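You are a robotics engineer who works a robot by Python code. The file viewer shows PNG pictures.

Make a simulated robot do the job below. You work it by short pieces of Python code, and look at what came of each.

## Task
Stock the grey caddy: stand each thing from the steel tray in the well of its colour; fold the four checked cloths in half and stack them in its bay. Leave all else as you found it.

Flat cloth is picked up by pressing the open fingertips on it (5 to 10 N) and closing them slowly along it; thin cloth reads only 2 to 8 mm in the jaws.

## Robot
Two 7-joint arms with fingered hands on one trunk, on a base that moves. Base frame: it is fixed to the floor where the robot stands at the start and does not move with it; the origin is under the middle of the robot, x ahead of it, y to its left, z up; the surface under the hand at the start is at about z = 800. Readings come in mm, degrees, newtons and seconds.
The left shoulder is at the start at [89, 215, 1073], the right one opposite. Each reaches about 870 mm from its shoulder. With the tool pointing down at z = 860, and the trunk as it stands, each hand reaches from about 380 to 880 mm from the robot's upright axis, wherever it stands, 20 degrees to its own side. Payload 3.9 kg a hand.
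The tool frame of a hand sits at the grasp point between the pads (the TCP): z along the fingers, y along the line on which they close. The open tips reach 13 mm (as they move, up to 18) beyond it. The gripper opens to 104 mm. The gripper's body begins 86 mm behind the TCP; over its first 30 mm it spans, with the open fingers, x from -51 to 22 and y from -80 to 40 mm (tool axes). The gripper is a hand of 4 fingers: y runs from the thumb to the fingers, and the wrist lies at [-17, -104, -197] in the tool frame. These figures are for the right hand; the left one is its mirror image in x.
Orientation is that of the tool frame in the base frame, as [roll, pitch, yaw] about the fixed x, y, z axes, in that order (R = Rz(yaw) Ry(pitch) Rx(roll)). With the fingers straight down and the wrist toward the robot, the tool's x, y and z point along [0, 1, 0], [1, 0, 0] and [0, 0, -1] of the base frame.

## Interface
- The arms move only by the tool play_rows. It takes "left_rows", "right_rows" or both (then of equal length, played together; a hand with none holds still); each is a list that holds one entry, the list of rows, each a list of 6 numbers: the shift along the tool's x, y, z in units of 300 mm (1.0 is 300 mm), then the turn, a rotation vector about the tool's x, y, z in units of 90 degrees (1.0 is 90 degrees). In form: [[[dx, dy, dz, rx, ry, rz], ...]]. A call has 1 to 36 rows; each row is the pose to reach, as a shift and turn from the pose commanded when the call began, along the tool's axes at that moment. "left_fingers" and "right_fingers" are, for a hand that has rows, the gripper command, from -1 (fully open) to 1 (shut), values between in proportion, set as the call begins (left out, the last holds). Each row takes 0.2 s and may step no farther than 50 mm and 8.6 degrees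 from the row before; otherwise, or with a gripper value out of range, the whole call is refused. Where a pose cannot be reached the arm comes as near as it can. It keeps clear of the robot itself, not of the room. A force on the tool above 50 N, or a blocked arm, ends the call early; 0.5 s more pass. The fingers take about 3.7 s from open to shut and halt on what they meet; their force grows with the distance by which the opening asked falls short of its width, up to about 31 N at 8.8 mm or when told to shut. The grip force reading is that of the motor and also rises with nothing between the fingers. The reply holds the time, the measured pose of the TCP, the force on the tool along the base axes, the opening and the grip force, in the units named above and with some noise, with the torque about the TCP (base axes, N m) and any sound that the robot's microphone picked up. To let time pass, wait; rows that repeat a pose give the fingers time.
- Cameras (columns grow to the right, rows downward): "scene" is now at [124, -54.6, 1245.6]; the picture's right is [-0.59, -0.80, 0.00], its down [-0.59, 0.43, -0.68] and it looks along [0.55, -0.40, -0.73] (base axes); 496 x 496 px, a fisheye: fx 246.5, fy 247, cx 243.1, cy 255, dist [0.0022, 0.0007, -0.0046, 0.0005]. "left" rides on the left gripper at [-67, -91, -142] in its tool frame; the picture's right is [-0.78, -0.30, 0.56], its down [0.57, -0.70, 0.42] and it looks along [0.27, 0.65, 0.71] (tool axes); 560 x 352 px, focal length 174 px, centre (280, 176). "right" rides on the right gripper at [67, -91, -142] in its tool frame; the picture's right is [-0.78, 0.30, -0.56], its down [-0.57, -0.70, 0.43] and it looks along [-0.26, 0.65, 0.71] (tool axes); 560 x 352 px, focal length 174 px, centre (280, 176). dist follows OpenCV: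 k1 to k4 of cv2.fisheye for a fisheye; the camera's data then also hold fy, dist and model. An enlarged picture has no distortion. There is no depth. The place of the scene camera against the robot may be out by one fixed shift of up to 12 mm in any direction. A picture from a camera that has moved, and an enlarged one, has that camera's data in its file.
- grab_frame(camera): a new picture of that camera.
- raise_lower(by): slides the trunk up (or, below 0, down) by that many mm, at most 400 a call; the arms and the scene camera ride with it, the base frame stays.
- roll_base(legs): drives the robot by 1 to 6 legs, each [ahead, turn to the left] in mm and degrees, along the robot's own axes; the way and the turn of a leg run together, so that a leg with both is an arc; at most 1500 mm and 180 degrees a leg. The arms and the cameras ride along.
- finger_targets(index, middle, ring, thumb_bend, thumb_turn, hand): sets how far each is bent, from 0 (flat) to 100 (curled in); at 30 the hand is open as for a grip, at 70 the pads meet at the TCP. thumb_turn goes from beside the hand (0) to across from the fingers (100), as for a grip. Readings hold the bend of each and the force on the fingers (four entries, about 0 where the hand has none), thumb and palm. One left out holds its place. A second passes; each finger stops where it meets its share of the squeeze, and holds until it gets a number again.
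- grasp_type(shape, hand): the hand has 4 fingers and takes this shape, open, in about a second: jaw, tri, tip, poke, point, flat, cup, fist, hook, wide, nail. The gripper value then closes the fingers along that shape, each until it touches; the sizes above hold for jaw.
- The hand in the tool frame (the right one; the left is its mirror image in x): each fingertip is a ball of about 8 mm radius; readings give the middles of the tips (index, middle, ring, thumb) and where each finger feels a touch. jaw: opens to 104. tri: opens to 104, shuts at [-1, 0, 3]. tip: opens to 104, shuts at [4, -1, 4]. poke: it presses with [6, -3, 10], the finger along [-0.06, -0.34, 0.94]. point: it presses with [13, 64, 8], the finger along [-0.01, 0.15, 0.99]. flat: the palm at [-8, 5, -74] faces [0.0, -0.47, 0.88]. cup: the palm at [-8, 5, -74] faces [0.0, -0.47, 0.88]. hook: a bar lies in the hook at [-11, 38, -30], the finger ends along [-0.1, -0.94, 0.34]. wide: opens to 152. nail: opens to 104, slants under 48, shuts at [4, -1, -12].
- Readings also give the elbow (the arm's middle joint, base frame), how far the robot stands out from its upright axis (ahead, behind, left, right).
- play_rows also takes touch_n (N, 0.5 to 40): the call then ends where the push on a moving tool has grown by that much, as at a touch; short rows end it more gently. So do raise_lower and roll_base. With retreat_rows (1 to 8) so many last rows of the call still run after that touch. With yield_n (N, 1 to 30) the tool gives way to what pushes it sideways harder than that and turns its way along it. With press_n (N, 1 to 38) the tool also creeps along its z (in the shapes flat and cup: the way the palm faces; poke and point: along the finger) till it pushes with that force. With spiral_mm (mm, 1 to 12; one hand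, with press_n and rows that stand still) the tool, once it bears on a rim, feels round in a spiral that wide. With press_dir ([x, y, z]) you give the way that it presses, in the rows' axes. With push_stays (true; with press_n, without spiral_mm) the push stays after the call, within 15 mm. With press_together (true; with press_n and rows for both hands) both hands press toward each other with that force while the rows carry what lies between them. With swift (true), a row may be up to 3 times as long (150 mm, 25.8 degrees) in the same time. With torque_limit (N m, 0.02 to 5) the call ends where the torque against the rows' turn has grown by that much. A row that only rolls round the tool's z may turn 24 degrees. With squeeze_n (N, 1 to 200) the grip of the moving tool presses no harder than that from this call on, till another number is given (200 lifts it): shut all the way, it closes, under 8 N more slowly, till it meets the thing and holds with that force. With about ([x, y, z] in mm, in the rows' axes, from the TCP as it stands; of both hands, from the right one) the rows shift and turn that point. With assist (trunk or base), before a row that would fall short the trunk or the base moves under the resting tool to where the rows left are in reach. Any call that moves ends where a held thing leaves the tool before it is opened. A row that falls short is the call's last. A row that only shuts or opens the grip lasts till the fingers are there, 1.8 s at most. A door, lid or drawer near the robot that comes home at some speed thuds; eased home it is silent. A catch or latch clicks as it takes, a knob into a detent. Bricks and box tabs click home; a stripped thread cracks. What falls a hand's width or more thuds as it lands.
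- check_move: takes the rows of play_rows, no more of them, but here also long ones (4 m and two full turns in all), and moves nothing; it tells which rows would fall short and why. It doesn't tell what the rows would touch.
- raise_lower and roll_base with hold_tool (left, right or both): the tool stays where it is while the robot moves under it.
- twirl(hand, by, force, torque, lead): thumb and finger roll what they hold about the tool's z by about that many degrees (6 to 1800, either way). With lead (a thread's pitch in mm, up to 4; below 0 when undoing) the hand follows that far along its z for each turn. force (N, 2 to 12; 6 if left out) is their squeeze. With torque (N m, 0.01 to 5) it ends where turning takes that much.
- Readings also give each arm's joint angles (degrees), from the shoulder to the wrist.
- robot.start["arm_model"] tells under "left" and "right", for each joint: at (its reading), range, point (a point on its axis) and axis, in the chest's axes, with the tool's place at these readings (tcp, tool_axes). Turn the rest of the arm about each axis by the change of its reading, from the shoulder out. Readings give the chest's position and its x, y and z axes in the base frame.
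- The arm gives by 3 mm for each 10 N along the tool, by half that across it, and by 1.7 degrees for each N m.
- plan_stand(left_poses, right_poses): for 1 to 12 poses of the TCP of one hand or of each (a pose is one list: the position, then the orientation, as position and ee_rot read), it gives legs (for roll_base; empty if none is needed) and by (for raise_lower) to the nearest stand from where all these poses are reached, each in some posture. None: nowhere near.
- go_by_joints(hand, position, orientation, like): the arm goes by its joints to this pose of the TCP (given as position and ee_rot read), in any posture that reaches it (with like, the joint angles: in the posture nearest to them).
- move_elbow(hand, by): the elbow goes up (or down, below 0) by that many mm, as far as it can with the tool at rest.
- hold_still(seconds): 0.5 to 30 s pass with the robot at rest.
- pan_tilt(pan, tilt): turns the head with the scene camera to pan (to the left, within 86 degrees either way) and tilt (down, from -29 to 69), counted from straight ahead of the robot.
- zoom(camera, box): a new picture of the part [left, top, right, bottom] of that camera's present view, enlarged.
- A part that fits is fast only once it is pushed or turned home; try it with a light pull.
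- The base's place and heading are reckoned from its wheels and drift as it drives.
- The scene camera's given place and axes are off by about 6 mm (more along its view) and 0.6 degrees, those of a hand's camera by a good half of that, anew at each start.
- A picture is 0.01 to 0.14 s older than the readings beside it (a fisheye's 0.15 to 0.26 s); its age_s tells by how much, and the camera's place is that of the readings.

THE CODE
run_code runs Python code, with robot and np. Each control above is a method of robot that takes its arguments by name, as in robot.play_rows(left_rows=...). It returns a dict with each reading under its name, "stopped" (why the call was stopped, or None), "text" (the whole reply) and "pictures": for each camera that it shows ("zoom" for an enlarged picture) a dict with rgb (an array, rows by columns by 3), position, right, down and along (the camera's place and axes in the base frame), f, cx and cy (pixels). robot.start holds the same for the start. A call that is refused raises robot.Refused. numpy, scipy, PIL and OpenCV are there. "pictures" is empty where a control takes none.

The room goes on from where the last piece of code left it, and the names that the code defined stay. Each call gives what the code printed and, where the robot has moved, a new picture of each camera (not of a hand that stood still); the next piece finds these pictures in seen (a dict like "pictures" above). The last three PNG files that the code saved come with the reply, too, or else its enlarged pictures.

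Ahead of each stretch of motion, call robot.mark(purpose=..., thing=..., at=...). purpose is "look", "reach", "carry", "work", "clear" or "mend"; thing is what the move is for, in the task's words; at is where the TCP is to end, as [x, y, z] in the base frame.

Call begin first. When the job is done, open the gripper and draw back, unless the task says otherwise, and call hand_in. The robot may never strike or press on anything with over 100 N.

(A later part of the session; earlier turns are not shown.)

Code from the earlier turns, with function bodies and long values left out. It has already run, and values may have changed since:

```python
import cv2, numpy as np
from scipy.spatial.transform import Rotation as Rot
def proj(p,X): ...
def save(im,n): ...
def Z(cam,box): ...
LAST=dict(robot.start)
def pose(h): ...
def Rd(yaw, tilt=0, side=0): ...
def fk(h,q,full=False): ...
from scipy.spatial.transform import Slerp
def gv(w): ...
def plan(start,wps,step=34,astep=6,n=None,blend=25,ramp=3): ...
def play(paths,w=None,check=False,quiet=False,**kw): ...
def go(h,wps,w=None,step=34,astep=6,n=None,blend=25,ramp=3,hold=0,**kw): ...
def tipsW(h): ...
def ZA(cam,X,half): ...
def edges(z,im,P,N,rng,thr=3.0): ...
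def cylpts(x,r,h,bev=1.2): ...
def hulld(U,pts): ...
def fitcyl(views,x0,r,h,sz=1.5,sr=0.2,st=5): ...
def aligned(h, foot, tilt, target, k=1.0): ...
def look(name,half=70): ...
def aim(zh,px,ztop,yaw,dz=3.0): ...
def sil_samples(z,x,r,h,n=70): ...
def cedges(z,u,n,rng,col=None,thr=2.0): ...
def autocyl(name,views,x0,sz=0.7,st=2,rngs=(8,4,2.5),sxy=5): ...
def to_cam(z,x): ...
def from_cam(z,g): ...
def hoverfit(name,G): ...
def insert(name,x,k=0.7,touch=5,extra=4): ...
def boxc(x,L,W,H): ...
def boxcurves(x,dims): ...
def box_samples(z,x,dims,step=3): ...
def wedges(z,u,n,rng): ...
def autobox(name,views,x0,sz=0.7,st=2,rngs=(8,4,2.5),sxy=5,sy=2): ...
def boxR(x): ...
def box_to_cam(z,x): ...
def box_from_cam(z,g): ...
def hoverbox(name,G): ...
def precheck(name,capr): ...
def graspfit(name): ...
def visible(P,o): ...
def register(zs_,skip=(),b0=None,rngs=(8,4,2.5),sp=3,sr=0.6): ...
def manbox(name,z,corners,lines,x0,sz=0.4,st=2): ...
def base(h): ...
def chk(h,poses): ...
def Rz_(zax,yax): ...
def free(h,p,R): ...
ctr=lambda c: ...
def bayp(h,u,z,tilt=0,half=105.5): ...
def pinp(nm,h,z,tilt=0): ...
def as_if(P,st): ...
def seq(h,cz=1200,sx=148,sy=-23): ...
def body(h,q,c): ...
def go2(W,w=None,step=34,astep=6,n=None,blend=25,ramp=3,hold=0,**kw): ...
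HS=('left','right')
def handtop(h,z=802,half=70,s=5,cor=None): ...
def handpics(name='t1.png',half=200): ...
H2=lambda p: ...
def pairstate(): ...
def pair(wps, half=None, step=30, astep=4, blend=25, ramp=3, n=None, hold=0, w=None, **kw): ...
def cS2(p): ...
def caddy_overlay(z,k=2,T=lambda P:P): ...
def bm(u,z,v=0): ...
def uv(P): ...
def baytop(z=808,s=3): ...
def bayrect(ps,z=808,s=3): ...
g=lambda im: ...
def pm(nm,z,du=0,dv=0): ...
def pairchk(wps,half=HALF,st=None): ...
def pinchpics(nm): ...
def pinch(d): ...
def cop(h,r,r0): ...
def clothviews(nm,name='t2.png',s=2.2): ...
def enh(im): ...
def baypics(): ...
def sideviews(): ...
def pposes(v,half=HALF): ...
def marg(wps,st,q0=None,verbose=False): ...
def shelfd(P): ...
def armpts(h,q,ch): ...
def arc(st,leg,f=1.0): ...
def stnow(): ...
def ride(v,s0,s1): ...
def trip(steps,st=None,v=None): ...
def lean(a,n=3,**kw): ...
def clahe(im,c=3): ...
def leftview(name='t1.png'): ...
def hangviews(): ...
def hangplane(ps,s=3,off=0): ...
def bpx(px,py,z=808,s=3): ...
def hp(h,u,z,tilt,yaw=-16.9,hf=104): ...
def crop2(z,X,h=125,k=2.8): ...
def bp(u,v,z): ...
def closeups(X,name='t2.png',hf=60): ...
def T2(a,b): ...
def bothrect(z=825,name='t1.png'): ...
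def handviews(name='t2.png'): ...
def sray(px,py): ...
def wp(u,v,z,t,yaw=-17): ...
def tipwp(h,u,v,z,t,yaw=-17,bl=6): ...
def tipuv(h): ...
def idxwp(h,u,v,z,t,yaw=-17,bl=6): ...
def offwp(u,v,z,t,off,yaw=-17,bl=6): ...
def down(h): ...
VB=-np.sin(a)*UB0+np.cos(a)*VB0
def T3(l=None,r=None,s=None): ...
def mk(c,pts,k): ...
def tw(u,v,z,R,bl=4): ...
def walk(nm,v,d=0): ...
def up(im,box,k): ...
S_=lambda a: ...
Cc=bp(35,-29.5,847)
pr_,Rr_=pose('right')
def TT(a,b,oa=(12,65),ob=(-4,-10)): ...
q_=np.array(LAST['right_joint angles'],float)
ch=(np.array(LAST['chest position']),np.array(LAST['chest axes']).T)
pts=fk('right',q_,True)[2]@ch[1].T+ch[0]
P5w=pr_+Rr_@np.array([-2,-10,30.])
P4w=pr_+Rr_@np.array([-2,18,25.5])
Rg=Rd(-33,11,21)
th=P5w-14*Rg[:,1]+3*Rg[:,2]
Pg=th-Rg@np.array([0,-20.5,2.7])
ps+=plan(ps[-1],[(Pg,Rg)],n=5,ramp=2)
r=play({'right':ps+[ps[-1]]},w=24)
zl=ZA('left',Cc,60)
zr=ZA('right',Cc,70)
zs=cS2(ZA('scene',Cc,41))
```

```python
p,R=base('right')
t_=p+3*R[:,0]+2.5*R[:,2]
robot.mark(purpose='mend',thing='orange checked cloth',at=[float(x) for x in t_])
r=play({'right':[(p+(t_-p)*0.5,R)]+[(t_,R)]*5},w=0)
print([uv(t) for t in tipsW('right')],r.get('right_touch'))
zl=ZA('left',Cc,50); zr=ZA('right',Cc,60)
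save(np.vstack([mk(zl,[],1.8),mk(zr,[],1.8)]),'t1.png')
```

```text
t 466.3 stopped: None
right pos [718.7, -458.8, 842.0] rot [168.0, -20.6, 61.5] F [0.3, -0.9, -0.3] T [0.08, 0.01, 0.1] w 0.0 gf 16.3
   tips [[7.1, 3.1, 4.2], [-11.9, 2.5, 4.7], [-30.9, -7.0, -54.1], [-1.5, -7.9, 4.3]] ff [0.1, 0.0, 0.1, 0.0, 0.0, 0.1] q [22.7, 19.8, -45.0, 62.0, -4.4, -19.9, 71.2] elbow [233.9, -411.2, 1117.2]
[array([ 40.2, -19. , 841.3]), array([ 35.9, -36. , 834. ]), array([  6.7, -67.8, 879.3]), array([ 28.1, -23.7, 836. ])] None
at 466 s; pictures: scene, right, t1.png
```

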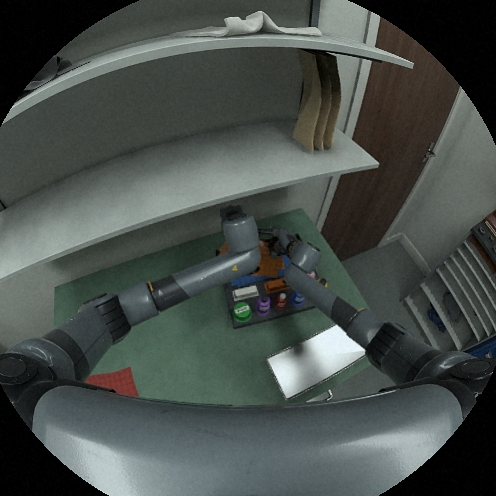

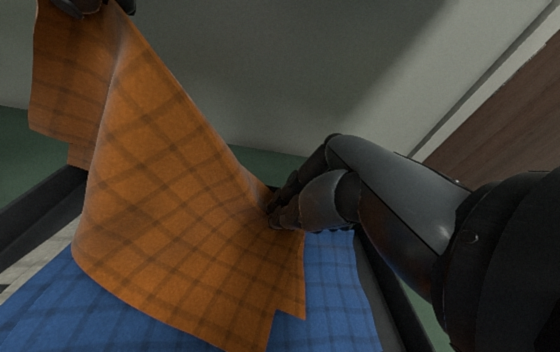

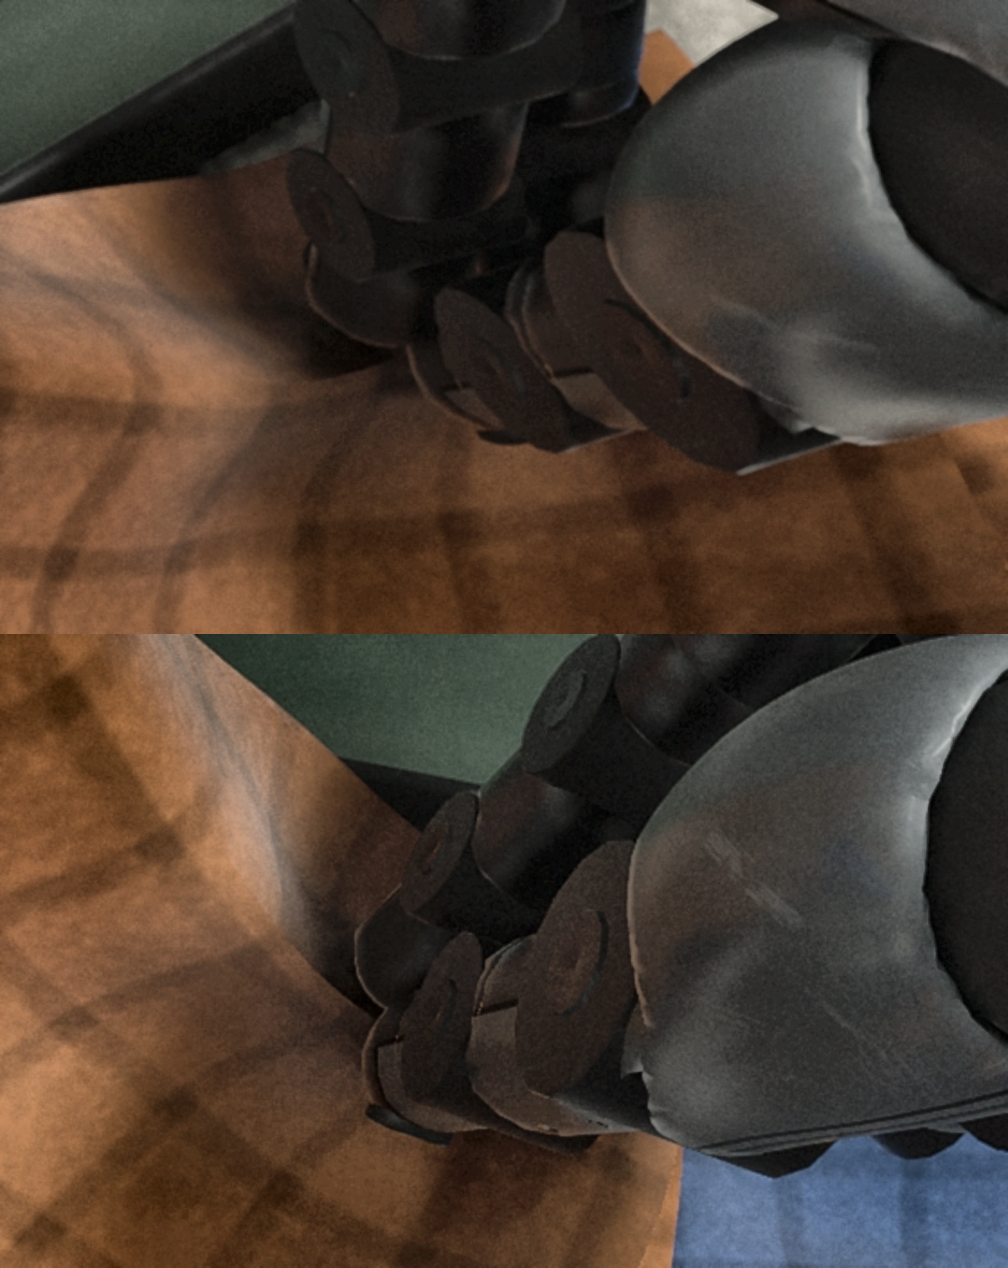

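```python
p,R=base('right')
t_=p+[0,0,26]-20*VB
robot.mark(purpose='mend',thing='orange checked cloth',at=[float(x) for x in t_])
R2=Rd(-28,8,16)
r=go('right',[(t_,R2)],n=6,ramp=2,hold=1)
X=uv(t_); zl=ZA('left',t_,70); zr=ZA('right',t_-[0,0,15],110)
save(np.vstack([mk(zl,[],1.8),mk(zr,[],1.8)]),'t1.png')
```

```text
t 468.1 stopped: None
right pos [713.0, -478.3, 868.0] rot [171.5, -15.5, 64.4] F [0.6, -0.6, 0.0] T [0.07, 0.08, 0.06] w 0.0 gf 3.1
   tips [[6.8, 4.9, 3.6], [-10.6, 3.4, 4.2], [-29.5, -5.7, -59.1], [-0.7, -6.1, 2.3]] ff [0.0, 0.0, 0.0, 0.0, 0.0, 0.0] q [29.2, 30.1, -54.7, 70.1, 10.6, -27.0, 66.2] elbow [235.8, -460.0, 1148.0]
at 468 s; pictures: scene, right, t1.png
```

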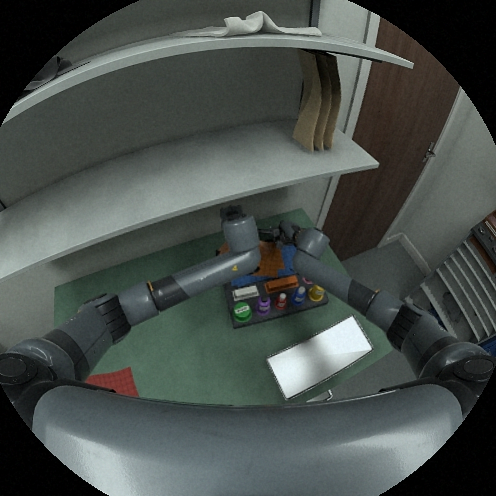

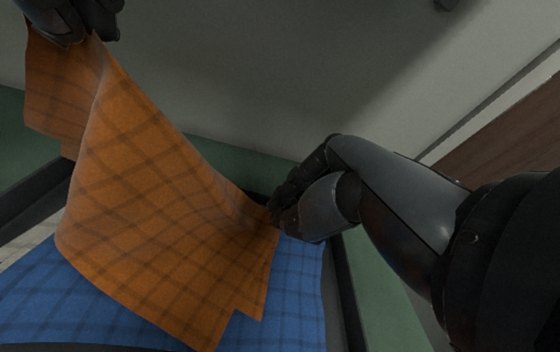

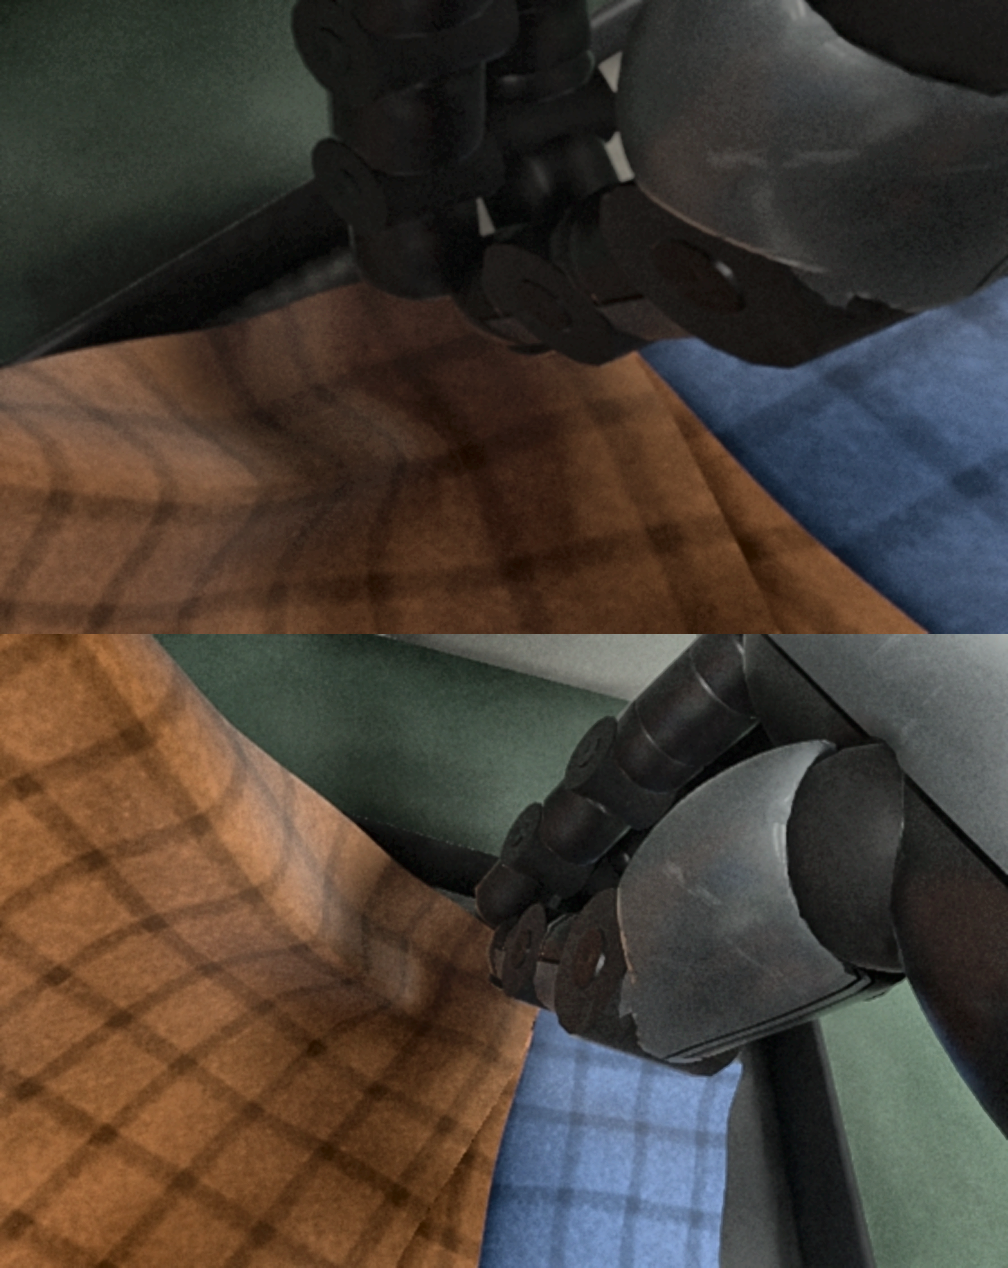

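```python
Rg=Rd(-28,0,36)
Cc=bp(28,-12,850)
hov=Cc-42*Rg[:,2]
print(uv(hov),uv(hov+Rg@np.array([-17,-104,-197])),uv(Cc+Rg@np.array([-17,-104,-197])),uv(Cc+Rg@np.array([67,-91,-142])))
robot.mark(purpose='mend',thing='orange checked cloth',at=[float(x) for x in Cc])
r=go('right',[(hov,Rg)],w=36,n=7,ramp=2,hold=1)
zl=ZA('left',Cc+[0,0,10]-10*VB,75); zr=ZA('right',Cc,80)
T_=tipsW('right'); pts=[T_[0],T_[1],T_[3]]
save(np.vstack([mk(zl,pts,1.8),mk(zr,pts,1.8)]),'t1.png')
print([(proj(zl,t)*1.8).round() for t in pts],[(proj(zr,t)*1.8).round() for t in pts])
```

```text
[ 22.8 -36.1 884. ] [-106.  -141.  1033.4] [-100.8 -116.9  999.4] [ -67.1  -21.5 1004.3]
t 469.9 stopped: None
right pos [704.7, -465.9, 883.9] rot [180.0, -35.7, 61.9] F [0.8, -1.1, -0.2] T [0.11, 0.08, 0.15] w 34.8 gf 0.0
   tips [[9.6, 25.8, 3.9], [-10.9, 26.2, 3.7], [-29.5, -8.0, -53.5], [0.2, -26.6, 3.0]] ff [0.0, 0.0, 0.1, 0.1, 0.1, 0.0] q [37.6, 40.6, -66.7, 73.8, 52.5, -14.2, 56.7] elbow [240.1, -505.0, 1193.9]
[array([427., 112.]), array([554., 107.]), array([729., 395.])] [array([622., 116.]), array([711., 176.]), array([567., 411.])]
at 470 s; pictures: scene, right, t1.png
```

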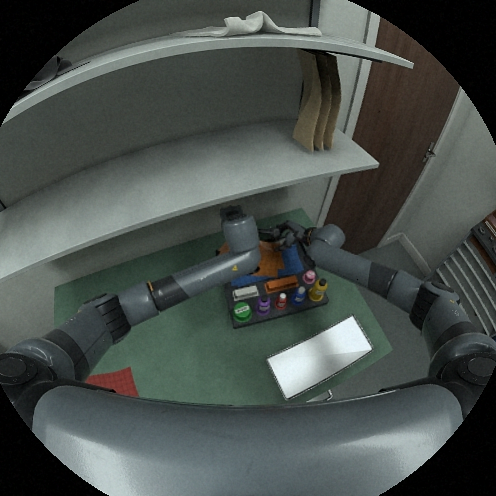

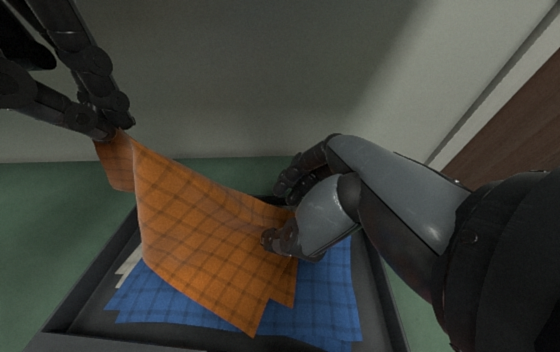

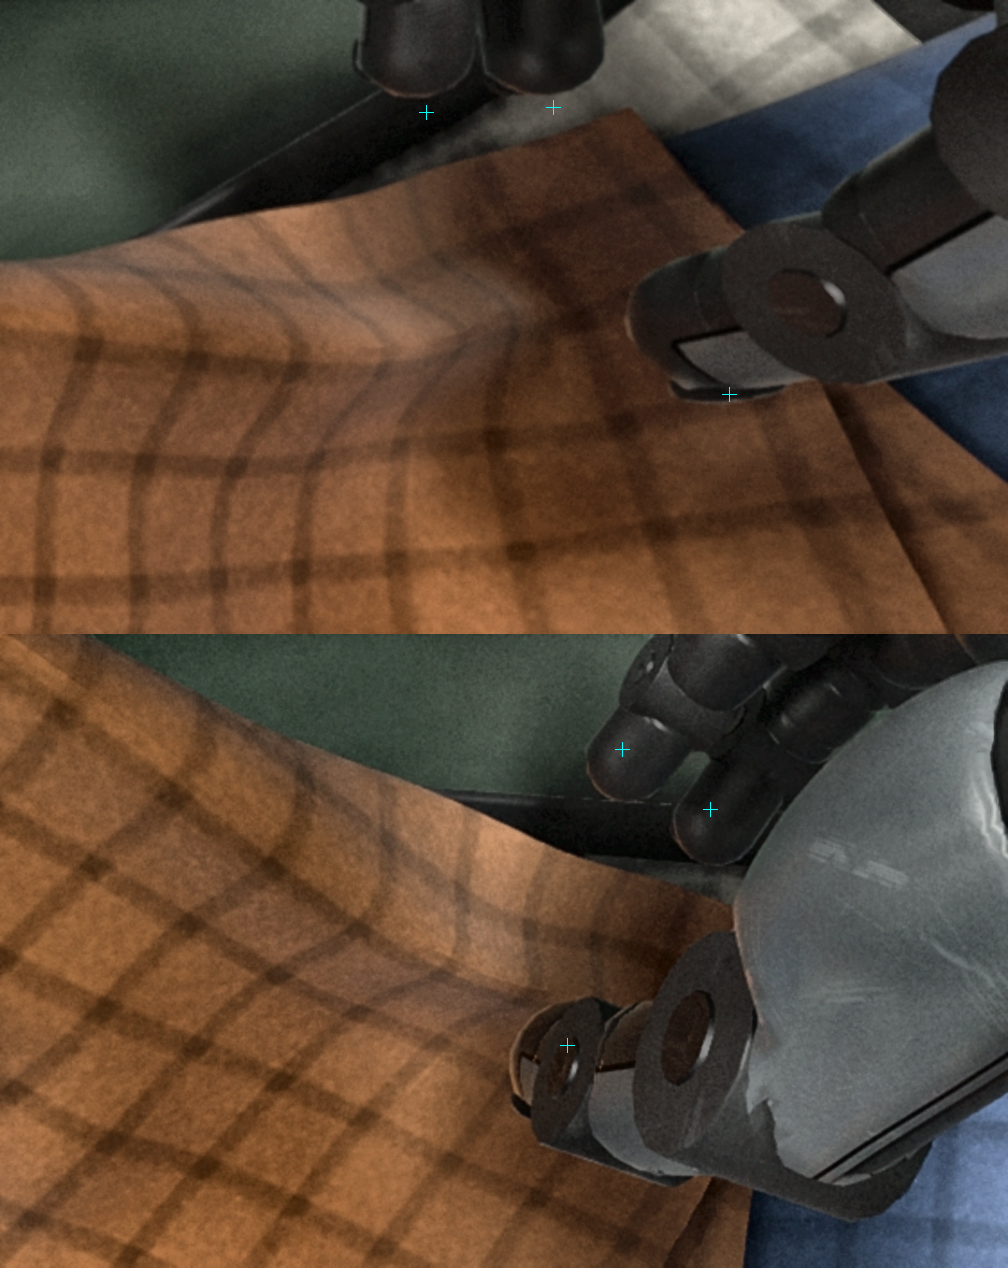

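```python
pr_,Rr_=pose('right')
Lp={'6':[(512,330),(455,352),(385,365),(295,370),(195,360),(88,345)],'5':[(495,437),(403,445),(315,460),(235,467),(145,465),(52,460)],'7':[(440,258),(380,275),(325,280),(240,280),(140,275)],'e':[(415,178),(355,197),(258,212),(175,230)]}
Rp_={'6':[(505,1003),(435,975),(358,930),(268,868),(172,795)],'5':[(490,1095),(415,1052),(350,1012),(275,975),(190,925),(95,868)],'7':[(597,942),(530,930),(460,905),(385,858),(305,790)],'e':[(625,872),(550,848),(472,810),(385,775)]}
off={'6':1,'5':0,'7':0,'e':0}
for k_ in '567e':
    for i,b_ in enumerate(Rp_[k_]):
        j=i+off[k_]
        if j<len(Lp[k_]): print(k_,'v%d'%(j+3),TT(Lp[k_][j],b_,(14,66),(-7,-9)))
```

```text
5 v3 (array([-13.6, -14. ,  64.3]), array([ 15.1,  -7.6, 823.8]), 1.8)
5 v4 (array([  5. , -15.8,  61.6]), array([ 16.1,   5.9, 836.8]), 1.1)
5 v5 (array([ 18.9, -15.5,  65. ]), array([ 19.2,  18.9, 842.2]), 0.1)
5 v6 (array([ 35.4, -18.1,  61.2]), array([ 19. ,  30.4, 854.9]), 0.3)
5 v7 (array([ 53.5, -20.2,  55.3]), array([ 19.4,  41.8, 870.2]), 0.3)
5 v8 (array([ 71.7, -22.5,  48.1]), array([ 19.3,  52.6, 886.6]), 0.3)
6 v4 (array([-3.6, -4.3, 49.4]), array([ 24.4, -10.3, 841.7]), 0.3)
6 v5 (array([12.7, -8.8, 45.1]), array([ 22.3,   1.2, 854.7]), 0.2)
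6 v6 (array([ 29.9, -10.7,  42.2]), array([ 23. ,  13.5, 867.1]), 0.1)
6 v7 (array([ 49.6, -12.7,  34.9]), array([ 23.5,  25.5, 884.5]), 0.0)
6 v8 (array([ 68.8, -13.6,  28.4]), array([ 25.1,  37.2, 901. ]), 0.0)
7 v3 (array([-22.4,  23.3,  61.2]), array([ 49.6, -24.2, 821.2]), 0.6)
7 v4 (array([-5. , 15.6, 56.6]), array([ 44.4, -11.5, 835. ]), 0.4)
7 v5 (array([14.3,  6.7, 45.2]), array([ 37.7,  -0.7, 855.5]), 1.1)
7 v6 (array([32.4,  4. , 40.3]), array([ 37.5,  11.4, 870.1]), 1.0)
7 v7 (array([51.4,  3.6, 36.1]), array([ 39.9,  24.2, 884.5]), 0.1)
e v3 (array([-17.2,  33.9,  48.8]), array([ 59.3, -29.4, 834.3]), 1.0)
e v4 (array([ 4. , 22.9, 39.9]), array([ 51.2, -15.4, 853.9]), 0.8)
e v5 (array([21.5, 21.3, 41.8]), array([ 52.8,  -0.1, 862.5]), 0.9)
e v6 (array([40.3, 15.2, 38.3]), array([ 49.6,  14.1, 876.3]), 0.8)
at 470 s; pictures: none, as the robot has not moved
```

```python
P5w=pr_+Rr_@np.array([9,-4,44.]); print(uv(P5w))
Rg=Rd(-26,2,24)
th=P5w-20*Rg[:,1]+17*Rg[:,2]-1*Rg[:,0]
Pg=th-Rg@np.array([0,-21,2.7])
print('TCP',uv(Pg),'thumb',uv(th),'index',uv(Pg+Rg@np.array([9.3,21,3.9])),'middle',uv(Pg+Rg@np.array([-10.5,21,3.5])),'wrist',uv(Pg+Rg@np.array([-17,-104,-197])),'cam',uv(Pg+Rg@np.array([67,-91,-142])))
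robot.mark(purpose='mend',thing='orange checked cloth',at=[float(x) for x in Pg])
ps=plan(base('right'),[(Pg-36*Rg[:,2],Rg,8),(Pg,Rg)],n=11,ramp=3)
r=play({'right':ps+[ps[-1]]},w=26,touch_n=None) if False else play({'right':ps+[ps[-1]]},w=26)
print([uv(t) for t in tipsW('right')],r.get('right_touch'))
zl=ZA('left',Pg,55); zr=ZA('right',Pg,65)
save(np.vstack([mk(zl,[],1.8),mk(zr,[],1.8)]),'t1.png')
```

```text
[ 26.2  -3.4 853.4]
TCP [ 28.5   1.2 840. ] thumb [  8.1   5.9 836.8] index [ 50.9   7.4 840.9] middle [ 48.  -10.6 833.3] wrist [ -96.6  -73.7 1009.3] cam [-65.8  21.5 993.7]
t 472.4 stopped: None
right pos [720.9, -431.7, 839.8] rot [177.7, -24.1, 65.0] F [0.4, -0.7, 0.2] T [0.06, 0.07, 0.08] w 26.0 gf 0.1
   tips [[9.0, 19.9, 4.1], [-11.8, 21.3, 3.6], [-29.5, -8.0, -53.5], [0.3, -21.8, 3.4]] ff [0.1, 0.0, 0.0, 0.0, 0.0, 0.0] q [33.7, 27.4, -61.4, 64.3, 27.9, -21.2, 61.4] elbow [261.1, -454.0, 1154.0]
[array([ 50.6,   7.1, 840.5]), array([ 49. , -12.1, 832.5]), array([ 11.6, -45.6, 876.3]), array([  8.3,   6.3, 836. ])] None
at 472 s; pictures: scene, right, t1.png
```

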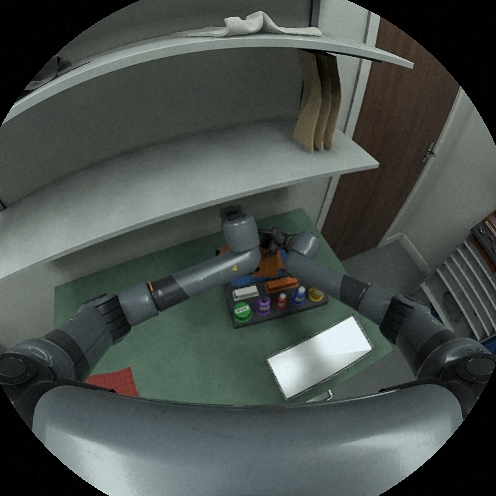

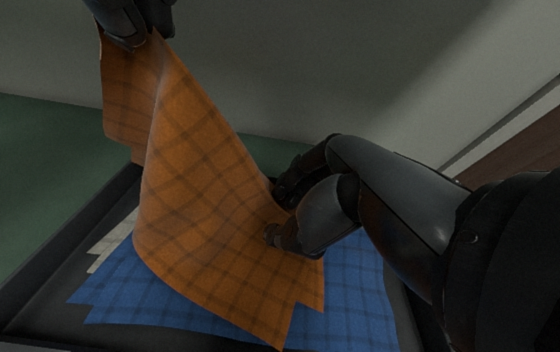

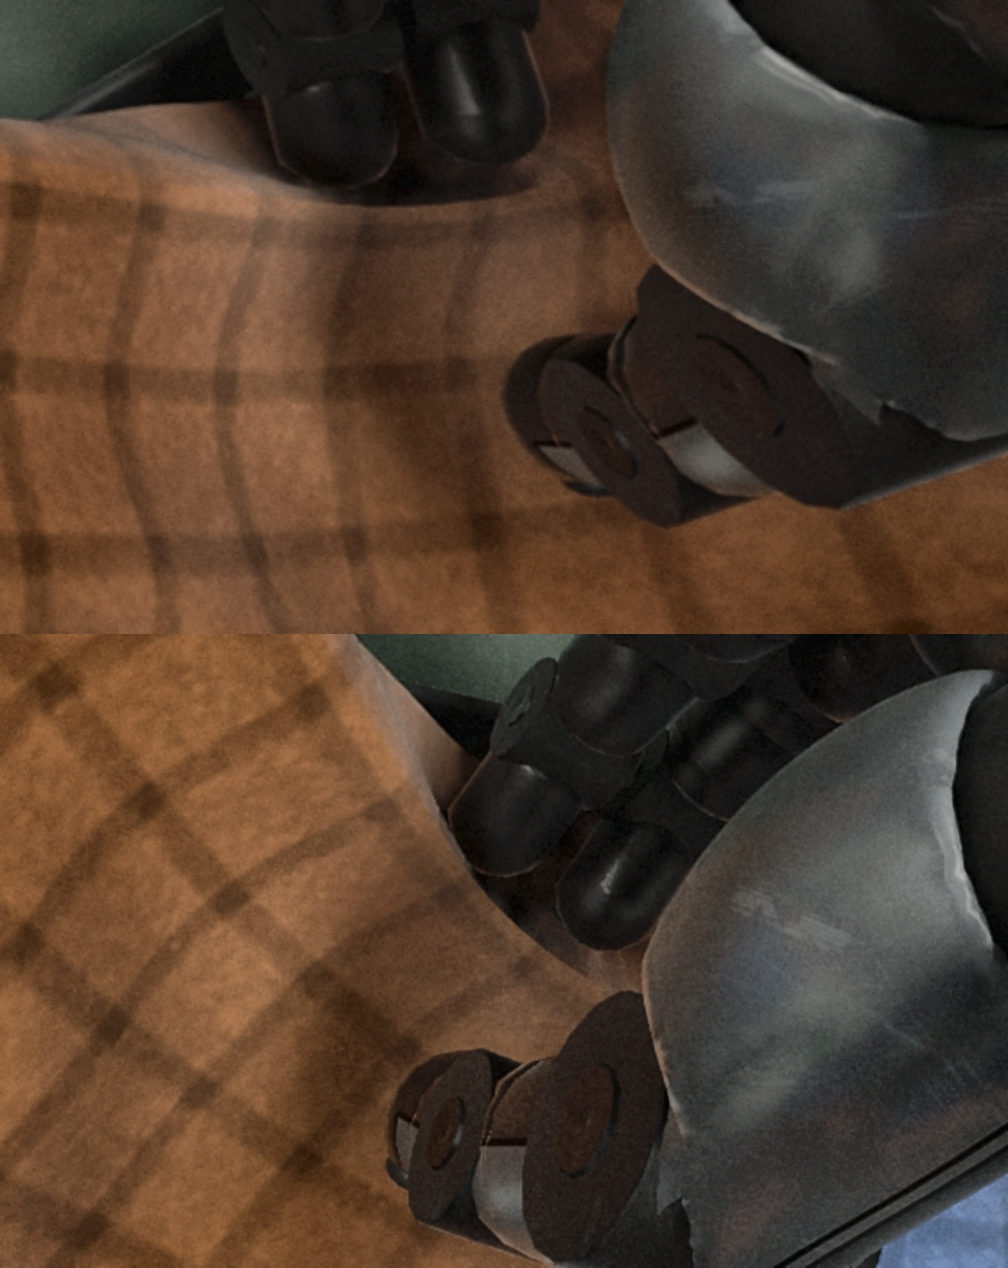

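```python
p,R=base('right')
R2=Rd(-26,2,19)
t_=p+11*R[:,1]+3*R[:,2]+2*R[:,0]
robot.mark(purpose='mend',thing='orange checked cloth',at=[float(x) for x in t_])
sl=Slerp([0,1],Rot.from_matrix([R,R2])) if 'Slerp' in globals() else None
ps=[(p+(t_-p)*f,sl([f]).as_matrix()[0]) for f in (0.4,0.7,0.9,1,1,1)]
r=play({'right':ps},w=0)
print([uv(t) for t in tipsW('right')],r.get('right_touch'))
zl=ZA('left',t_,55); zr=ZA('right',t_,65)
save(np.vstack([mk(zl,[],1.8),mk(zr,[],1.8)]),'t1.png')
```

```text
t 474.1 stopped: None
right pos [732.1, -434.2, 839.3] rot [177.8, -19.0, 64.7] F [1.2, -1.7, 1.3] T [0.15, 0.18, 0.12] w 0.0 gf 9.8
   tips [[7.5, 6.0, 4.9], [-10.9, 1.5, 5.2], [-29.5, -8.0, -53.5], [-0.8, -10.0, 3.8]] ff [0.1, 0.0, 0.0, 0.0, 0.1, 0.0] q [35.3, 24.2, -60.9, 61.1, 23.0, -25.4, 62.3] elbow [276.1, -443.8, 1152.9]
[array([ 48.3,   9. , 837.3]), array([ 41.1,  -7.3, 830.9]), array([ 23.5, -41.4, 880. ]), array([ 31.2,   3.7, 835.1])] None
at 474 s; pictures: scene, right, t1.png
```

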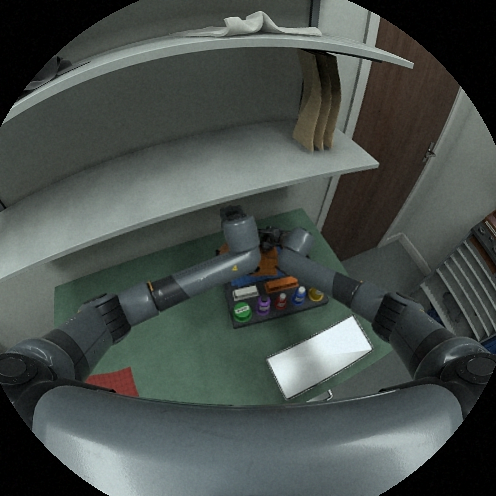

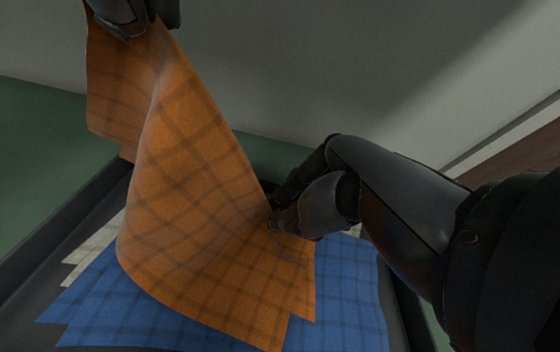

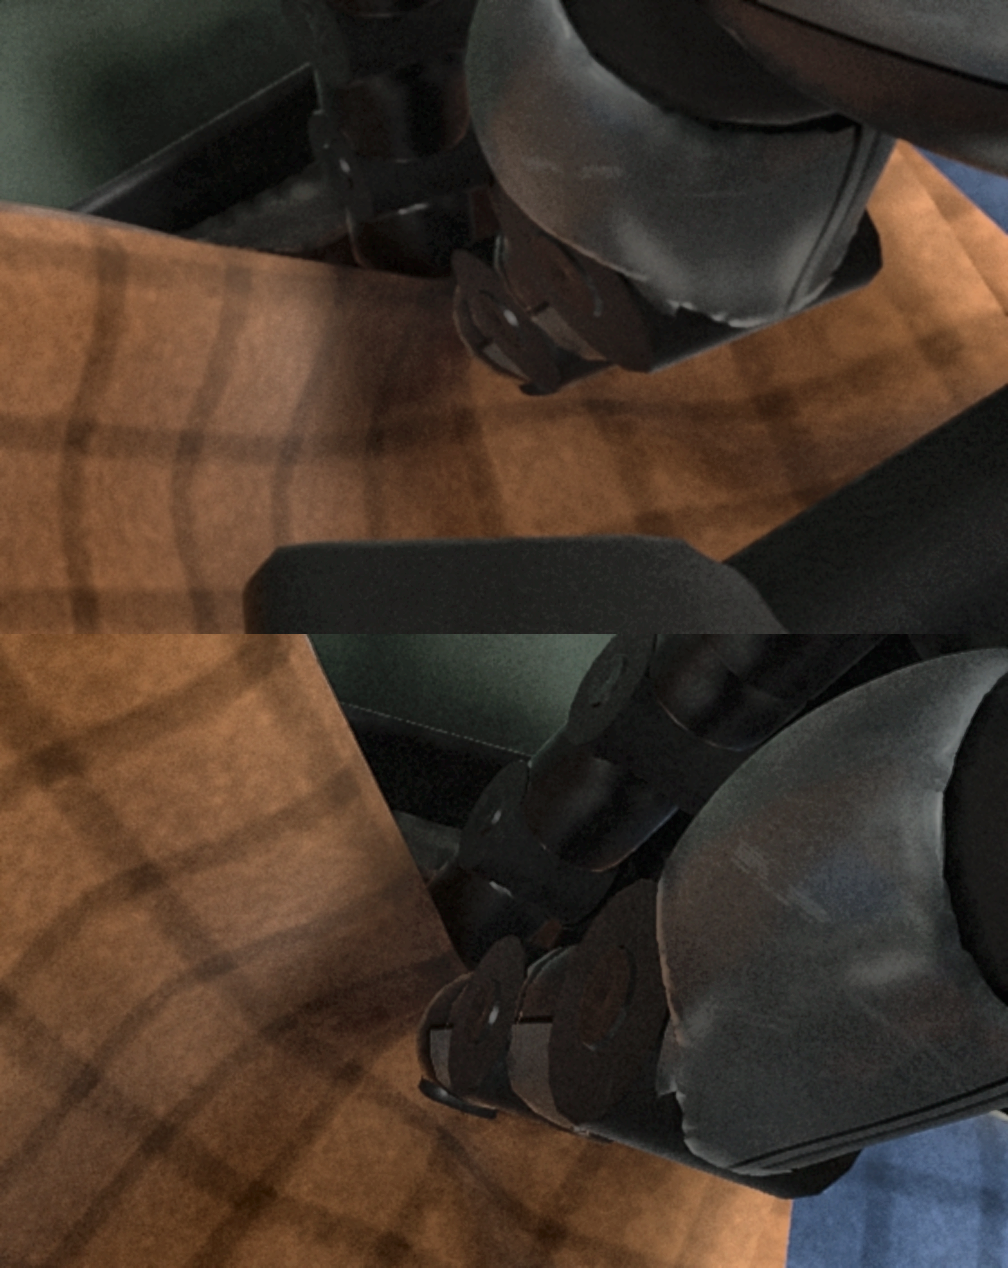

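```python
p,R=base('right'); pl_=base('left')[0]
print(np.linalg.norm(pl_-p))
t_=bp(39,-21,866); print(np.linalg.norm(pl_-t_))
robot.mark(purpose='mend',thing='orange checked cloth',at=[float(x) for x in t_])
R2=Rd(-20,2,17)
r=go('right',[(p+[0,0,8]-3*VB,R,5),(t_,R2)],n=6,ramp=2,hold=1)
zl=ZA('left',t_,80); zr=ZA('right',t_-[0,0,15],120)
save(np.vstack([mk(zl,[],1.8),mk(zr,[],1.8)]),'t1.png')
```

```text
164.22497737121074
159.61829469080288
t 475.9 stopped: None
right pos [723.5, -454.4, 865.3] rot [177.8, -16.8, 70.8] F [0.3, -0.8, 0.0] T [0.1, 0.08, 0.08] w 0.0 gf 30.9
   tips [[7.5, 6.0, 4.9], [-10.7, -3.5, 1.5], [-30.4, -5.0, -65.0], [-2.5, -6.2, 3.7]] ff [0.0, 0.0, 0.1, 0.0, 0.1, 0.0] q [40.0, 32.6, -66.9, 68.2, 34.7, -25.5, 55.1] elbow [272.2, -480.0, 1183.1]
at 476 s; pictures: scene, right, t1.png
```

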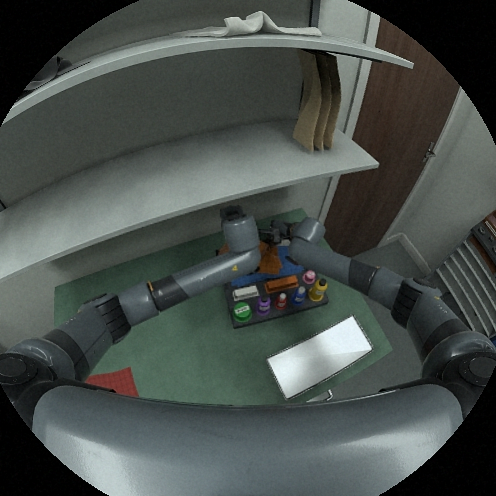

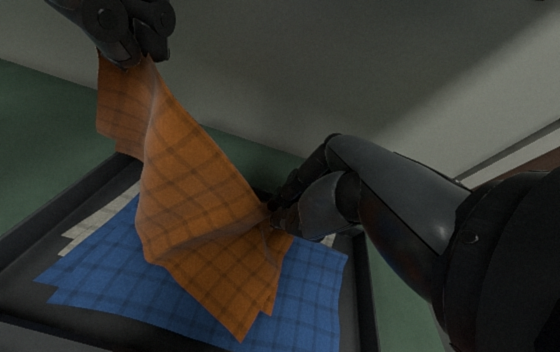

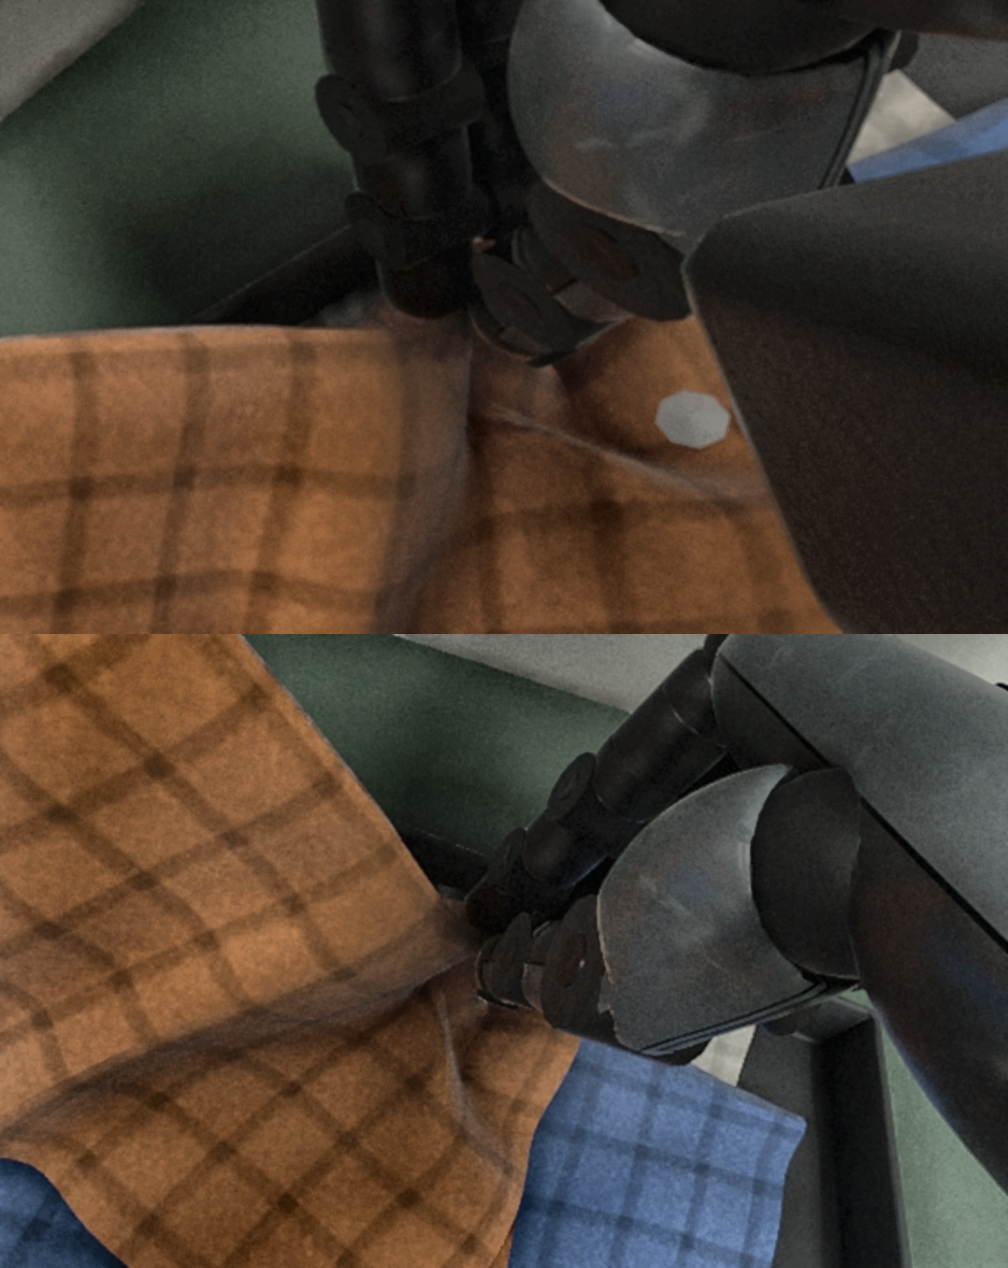

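```python
import inspect
for h in HS:
    p,R=pose(h); print(h,uv(p),LAST[h+'_gripper_width'] if h+'_gripper_width' in LAST else [k for k in LAST if h in k][:20])
zs=ZA('scene',bp(0,20,880),110); save(g(zs['rgb']),'t1.png')
save(g(np.vstack([Z('left',[120,0,560,352])['rgb'],Z('right',[0,0,440,352])['rgb']])),'t2.png')
save(robot.grab_frame(camera='scene')['pictures']['scene']['rgb'],'t3.png')
```

```text
left [ 48.1  97.9 971.8] ['left_position', 'left_ee_rot', 'left_ft_force', 'left_ft_torque', 'left_grip_width', 'left_finger_force', 'left_shape', 'left_bend', 'left_finger forces', 'left_fingertips', 'left_joint angles', 'left_elbow', 'trunk travel left (down, up)', 'left_mean force', "left joints allow a turn about the tool's z of", 'left_touch', 'stopped in row 3 (left hand)']
right [ 38.  -20.3 865.3] ['right_position', 'right_ee_rot', 'right_ft_force', 'right_ft_torque', 'right_grip_width', 'right_finger_force', 'right_shape', 'right_bend', 'right_finger forces', 'right_fingertips', 'right_joint angles', 'right_elbow', "right joints allow a turn about the tool's z of", 'right_mean force', 'right_touch', 'stopped in row 9 (right hand)', 'stopped in row 8 (right hand)', 'stopped in row 7 (right hand)', 'right hand out of reach, approached as far as the arm can']
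at 479 s; pictures: t1.png, t2.png, t3.png
```

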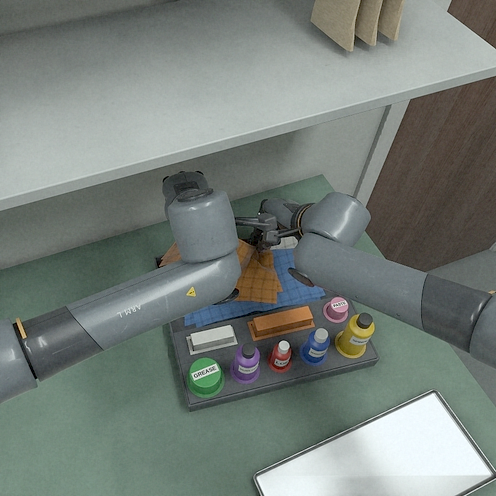

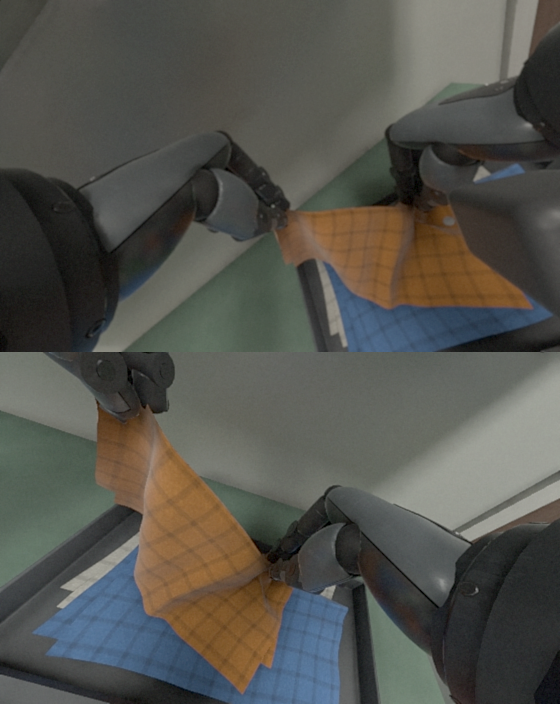

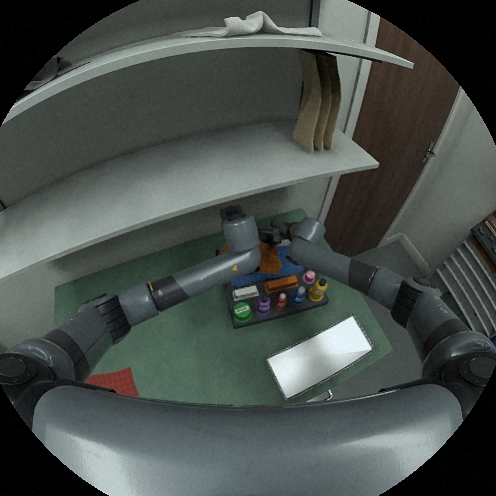

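```python
CAMO={'left':np.array([-67,-91,-142.]),'right':np.array([67,-91,-142.])}
WR={'left':np.array([17,-104,-197.]),'right':np.array([-17,-104,-197.])}
def camd(Pl,Pr):
    cl=Pl[0]+Pl[1]@CAMO['left']; cr=Pr[0]+Pr[1]@CAMO['right']; return np.linalg.norm(cl-cr), uv(cl), uv(cr)
L0=base('left'); R0=base('right')
print(camd(L0,R0))
WL=[(bp(44,100,974),Rd(-20,12,-7)),(bp(30,104,975),Rd(-22,10,-9))]
WRr=[(bp(42,-44,912),Rd(-14,6,17)),(bp(40,-54,955),Rd(-10,9,13)),(bp(30,-54,975),Rd(-10,10,10))]
n=9
pl=plan(L0,WL,n=n); pr=plan(R0,WRr,n=n)
for a,b in zip(pl,pr):
    d,cl,cr=camd(a,b); print(uv(a[0]),uv(b[0]),round(np.linalg.norm(a[0]-b[0])),round(d),cl,cr, uv(a[0]+a[1]@WR['left']),uv(b[0]+b[1]@WR['right']))
play({'left':pl,'right':pr},check=True)
```

```text
(np.float64(75.97878874877837), array([ -74.8,   31.2, 1087.8]), array([ -56.5,    9.1, 1017.4]))
[ 47.8  98.1 972.1] [ 38.4 -22.3 869.3] 159 75 [ -75.1   32.7 1088.5] [ -57.3    6.3 1020.8] [-100.3  117.2 1138.3] [ -77.4  -89.1 1048.3]
[ 47.2  98.4 972.4] [ 39.2 -27.2 878.9] 157 74 [ -75.8   36.3 1090.4] [ -59.2   -0.6 1029. ] [ -99.8  121.8 1139. ] [ -77.7  -96.4 1056.2]
[ 46.2  98.8 972.7] [ 40.5 -34.9 894.2] 155 76 [ -77.1   42.  1093.2] [ -62.2  -11.7 1042. ] [ -99.   129.2 1139.9] [ -78.  -108.1 1068.8]
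[ 44.7  99.4 973.1] [ 41.3 -42.4 911.7] 155 83 [ -78.7   48.6 1096.1] [ -66.2  -23.4 1056.7] [ -98.2  137.4 1140.6] [ -78.8 -120.3 1083.2]
[ 43.  100.  973.5] [ 41.2 -48.1 929.9] 154 88 [ -80.4   55.2 1098.9] [ -70.2  -28.  1071.8] [ -97.5  145.6 1141.2] [ -81.  -124.4 1100.6]
[ 40.1 101.  974. ] [ 39.3 -51.9 948.3] 155 94 [ -82.6   62.  1101.9] [ -76.6  -30.6 1086.4] [ -97.2  153.7 1142.2] [ -85.4 -126.4 1118.1]
[ 34.9 102.6 974.6] [ 35.1 -53.6 963.4] 157 97 [ -86.2   67.8 1105.2] [ -83.   -28.6 1098.9] [ -98.3  160.3 1144.4] [ -92.2 -123.4 1133.2]
[ 31.3 103.6 974.9] [ 31.4 -54.  972.1] 158 97 [ -88.9   71.4 1107. ] [ -87.8  -25.9 1106.1] [ -99.5  164.4 1145.6] [ -97.6 -120.  1142.2]
[ 30. 104. 975.] [ 30. -54. 975.] 158 97 [ -89.8   72.6 1107.6] [ -89.6  -24.8 1108.4] [ -99.9  165.8 1145.9] [ -99.6 -118.6 1145.1]
every row is in reach
left fingertips at the last pose, as now bent (base frame): [[751.0, -342.0, 973.0], [756.0, -324.0, 971.0], [751.0, -291.0, 1032.0], [743.0, -329.0, 970.0]]
right fingertips at the last pose, as now bent (base frame): [[714.0, -478.0, 973.0], [702.0, -494.0, 971.0], [684.0, -522.0, 1032.0], [701.0, -485.0, 971.0]]
at 482 s; pictures: scene
```

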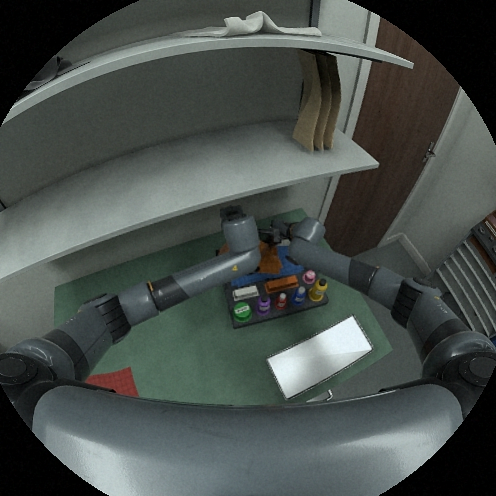

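```python
robot.mark(purpose='mend',thing='orange checked cloth',at=[float(x) for x in bp(30,-54,975)])
r=play({'left':pl,'right':pr})
zs=ZA('scene',bp(0,20,900),90); save(g(zs['rgb']),'t1.png')
zl=Z('left',[200,0,560,352]); zr=Z('right',[0,0,360,352])
save(g(np.hstack([zl['rgb'],zr['rgb']])),'t2.png')
```

```text
t 484.4 stopped: None
left pos [749.8, -332.9, 975.0] rot [170.3, 8.8, 66.5] F [0.5, 0.0, -0.2] T [-0.04, 0.03, -0.04] w 0.0 gf 30.8
   tips [[-6.9, 3.2, 3.8], [10.8, 1.2, 3.3], [30.6, -6.4, -64.2], [1.6, -8.8, 2.8]] ff [0.0, 0.0, 0.0, 0.0, 0.1, 0.0] q [30.2, 27.0, -55.9, 92.8, -3.2, -63.7, 79.9] elbow [565.9, 100.1, 1145.0]
right pos [707.2, -484.6, 975.3] rot [169.5, -9.5, 81.9] F [0.5, -0.4, -0.4] T [0.06, 0.05, 0.05] w 0.0 gf 31.2
   tips [[7.5, 6.0, 4.9], [-10.7, -3.5, 1.5], [-30.4, -5.0, -65.0], [-1.8, -5.6, 3.0]] ff [0.0, 0.0, 0.0, 0.0, 0.0, 0.1] q [42.1, 50.3, -65.9, 90.6, 33.6, -27.9, 51.1] elbow [226.0, -537.0, 1236.1]
at 485 s; pictures: scene, right, left, t1.png, t2.png
```

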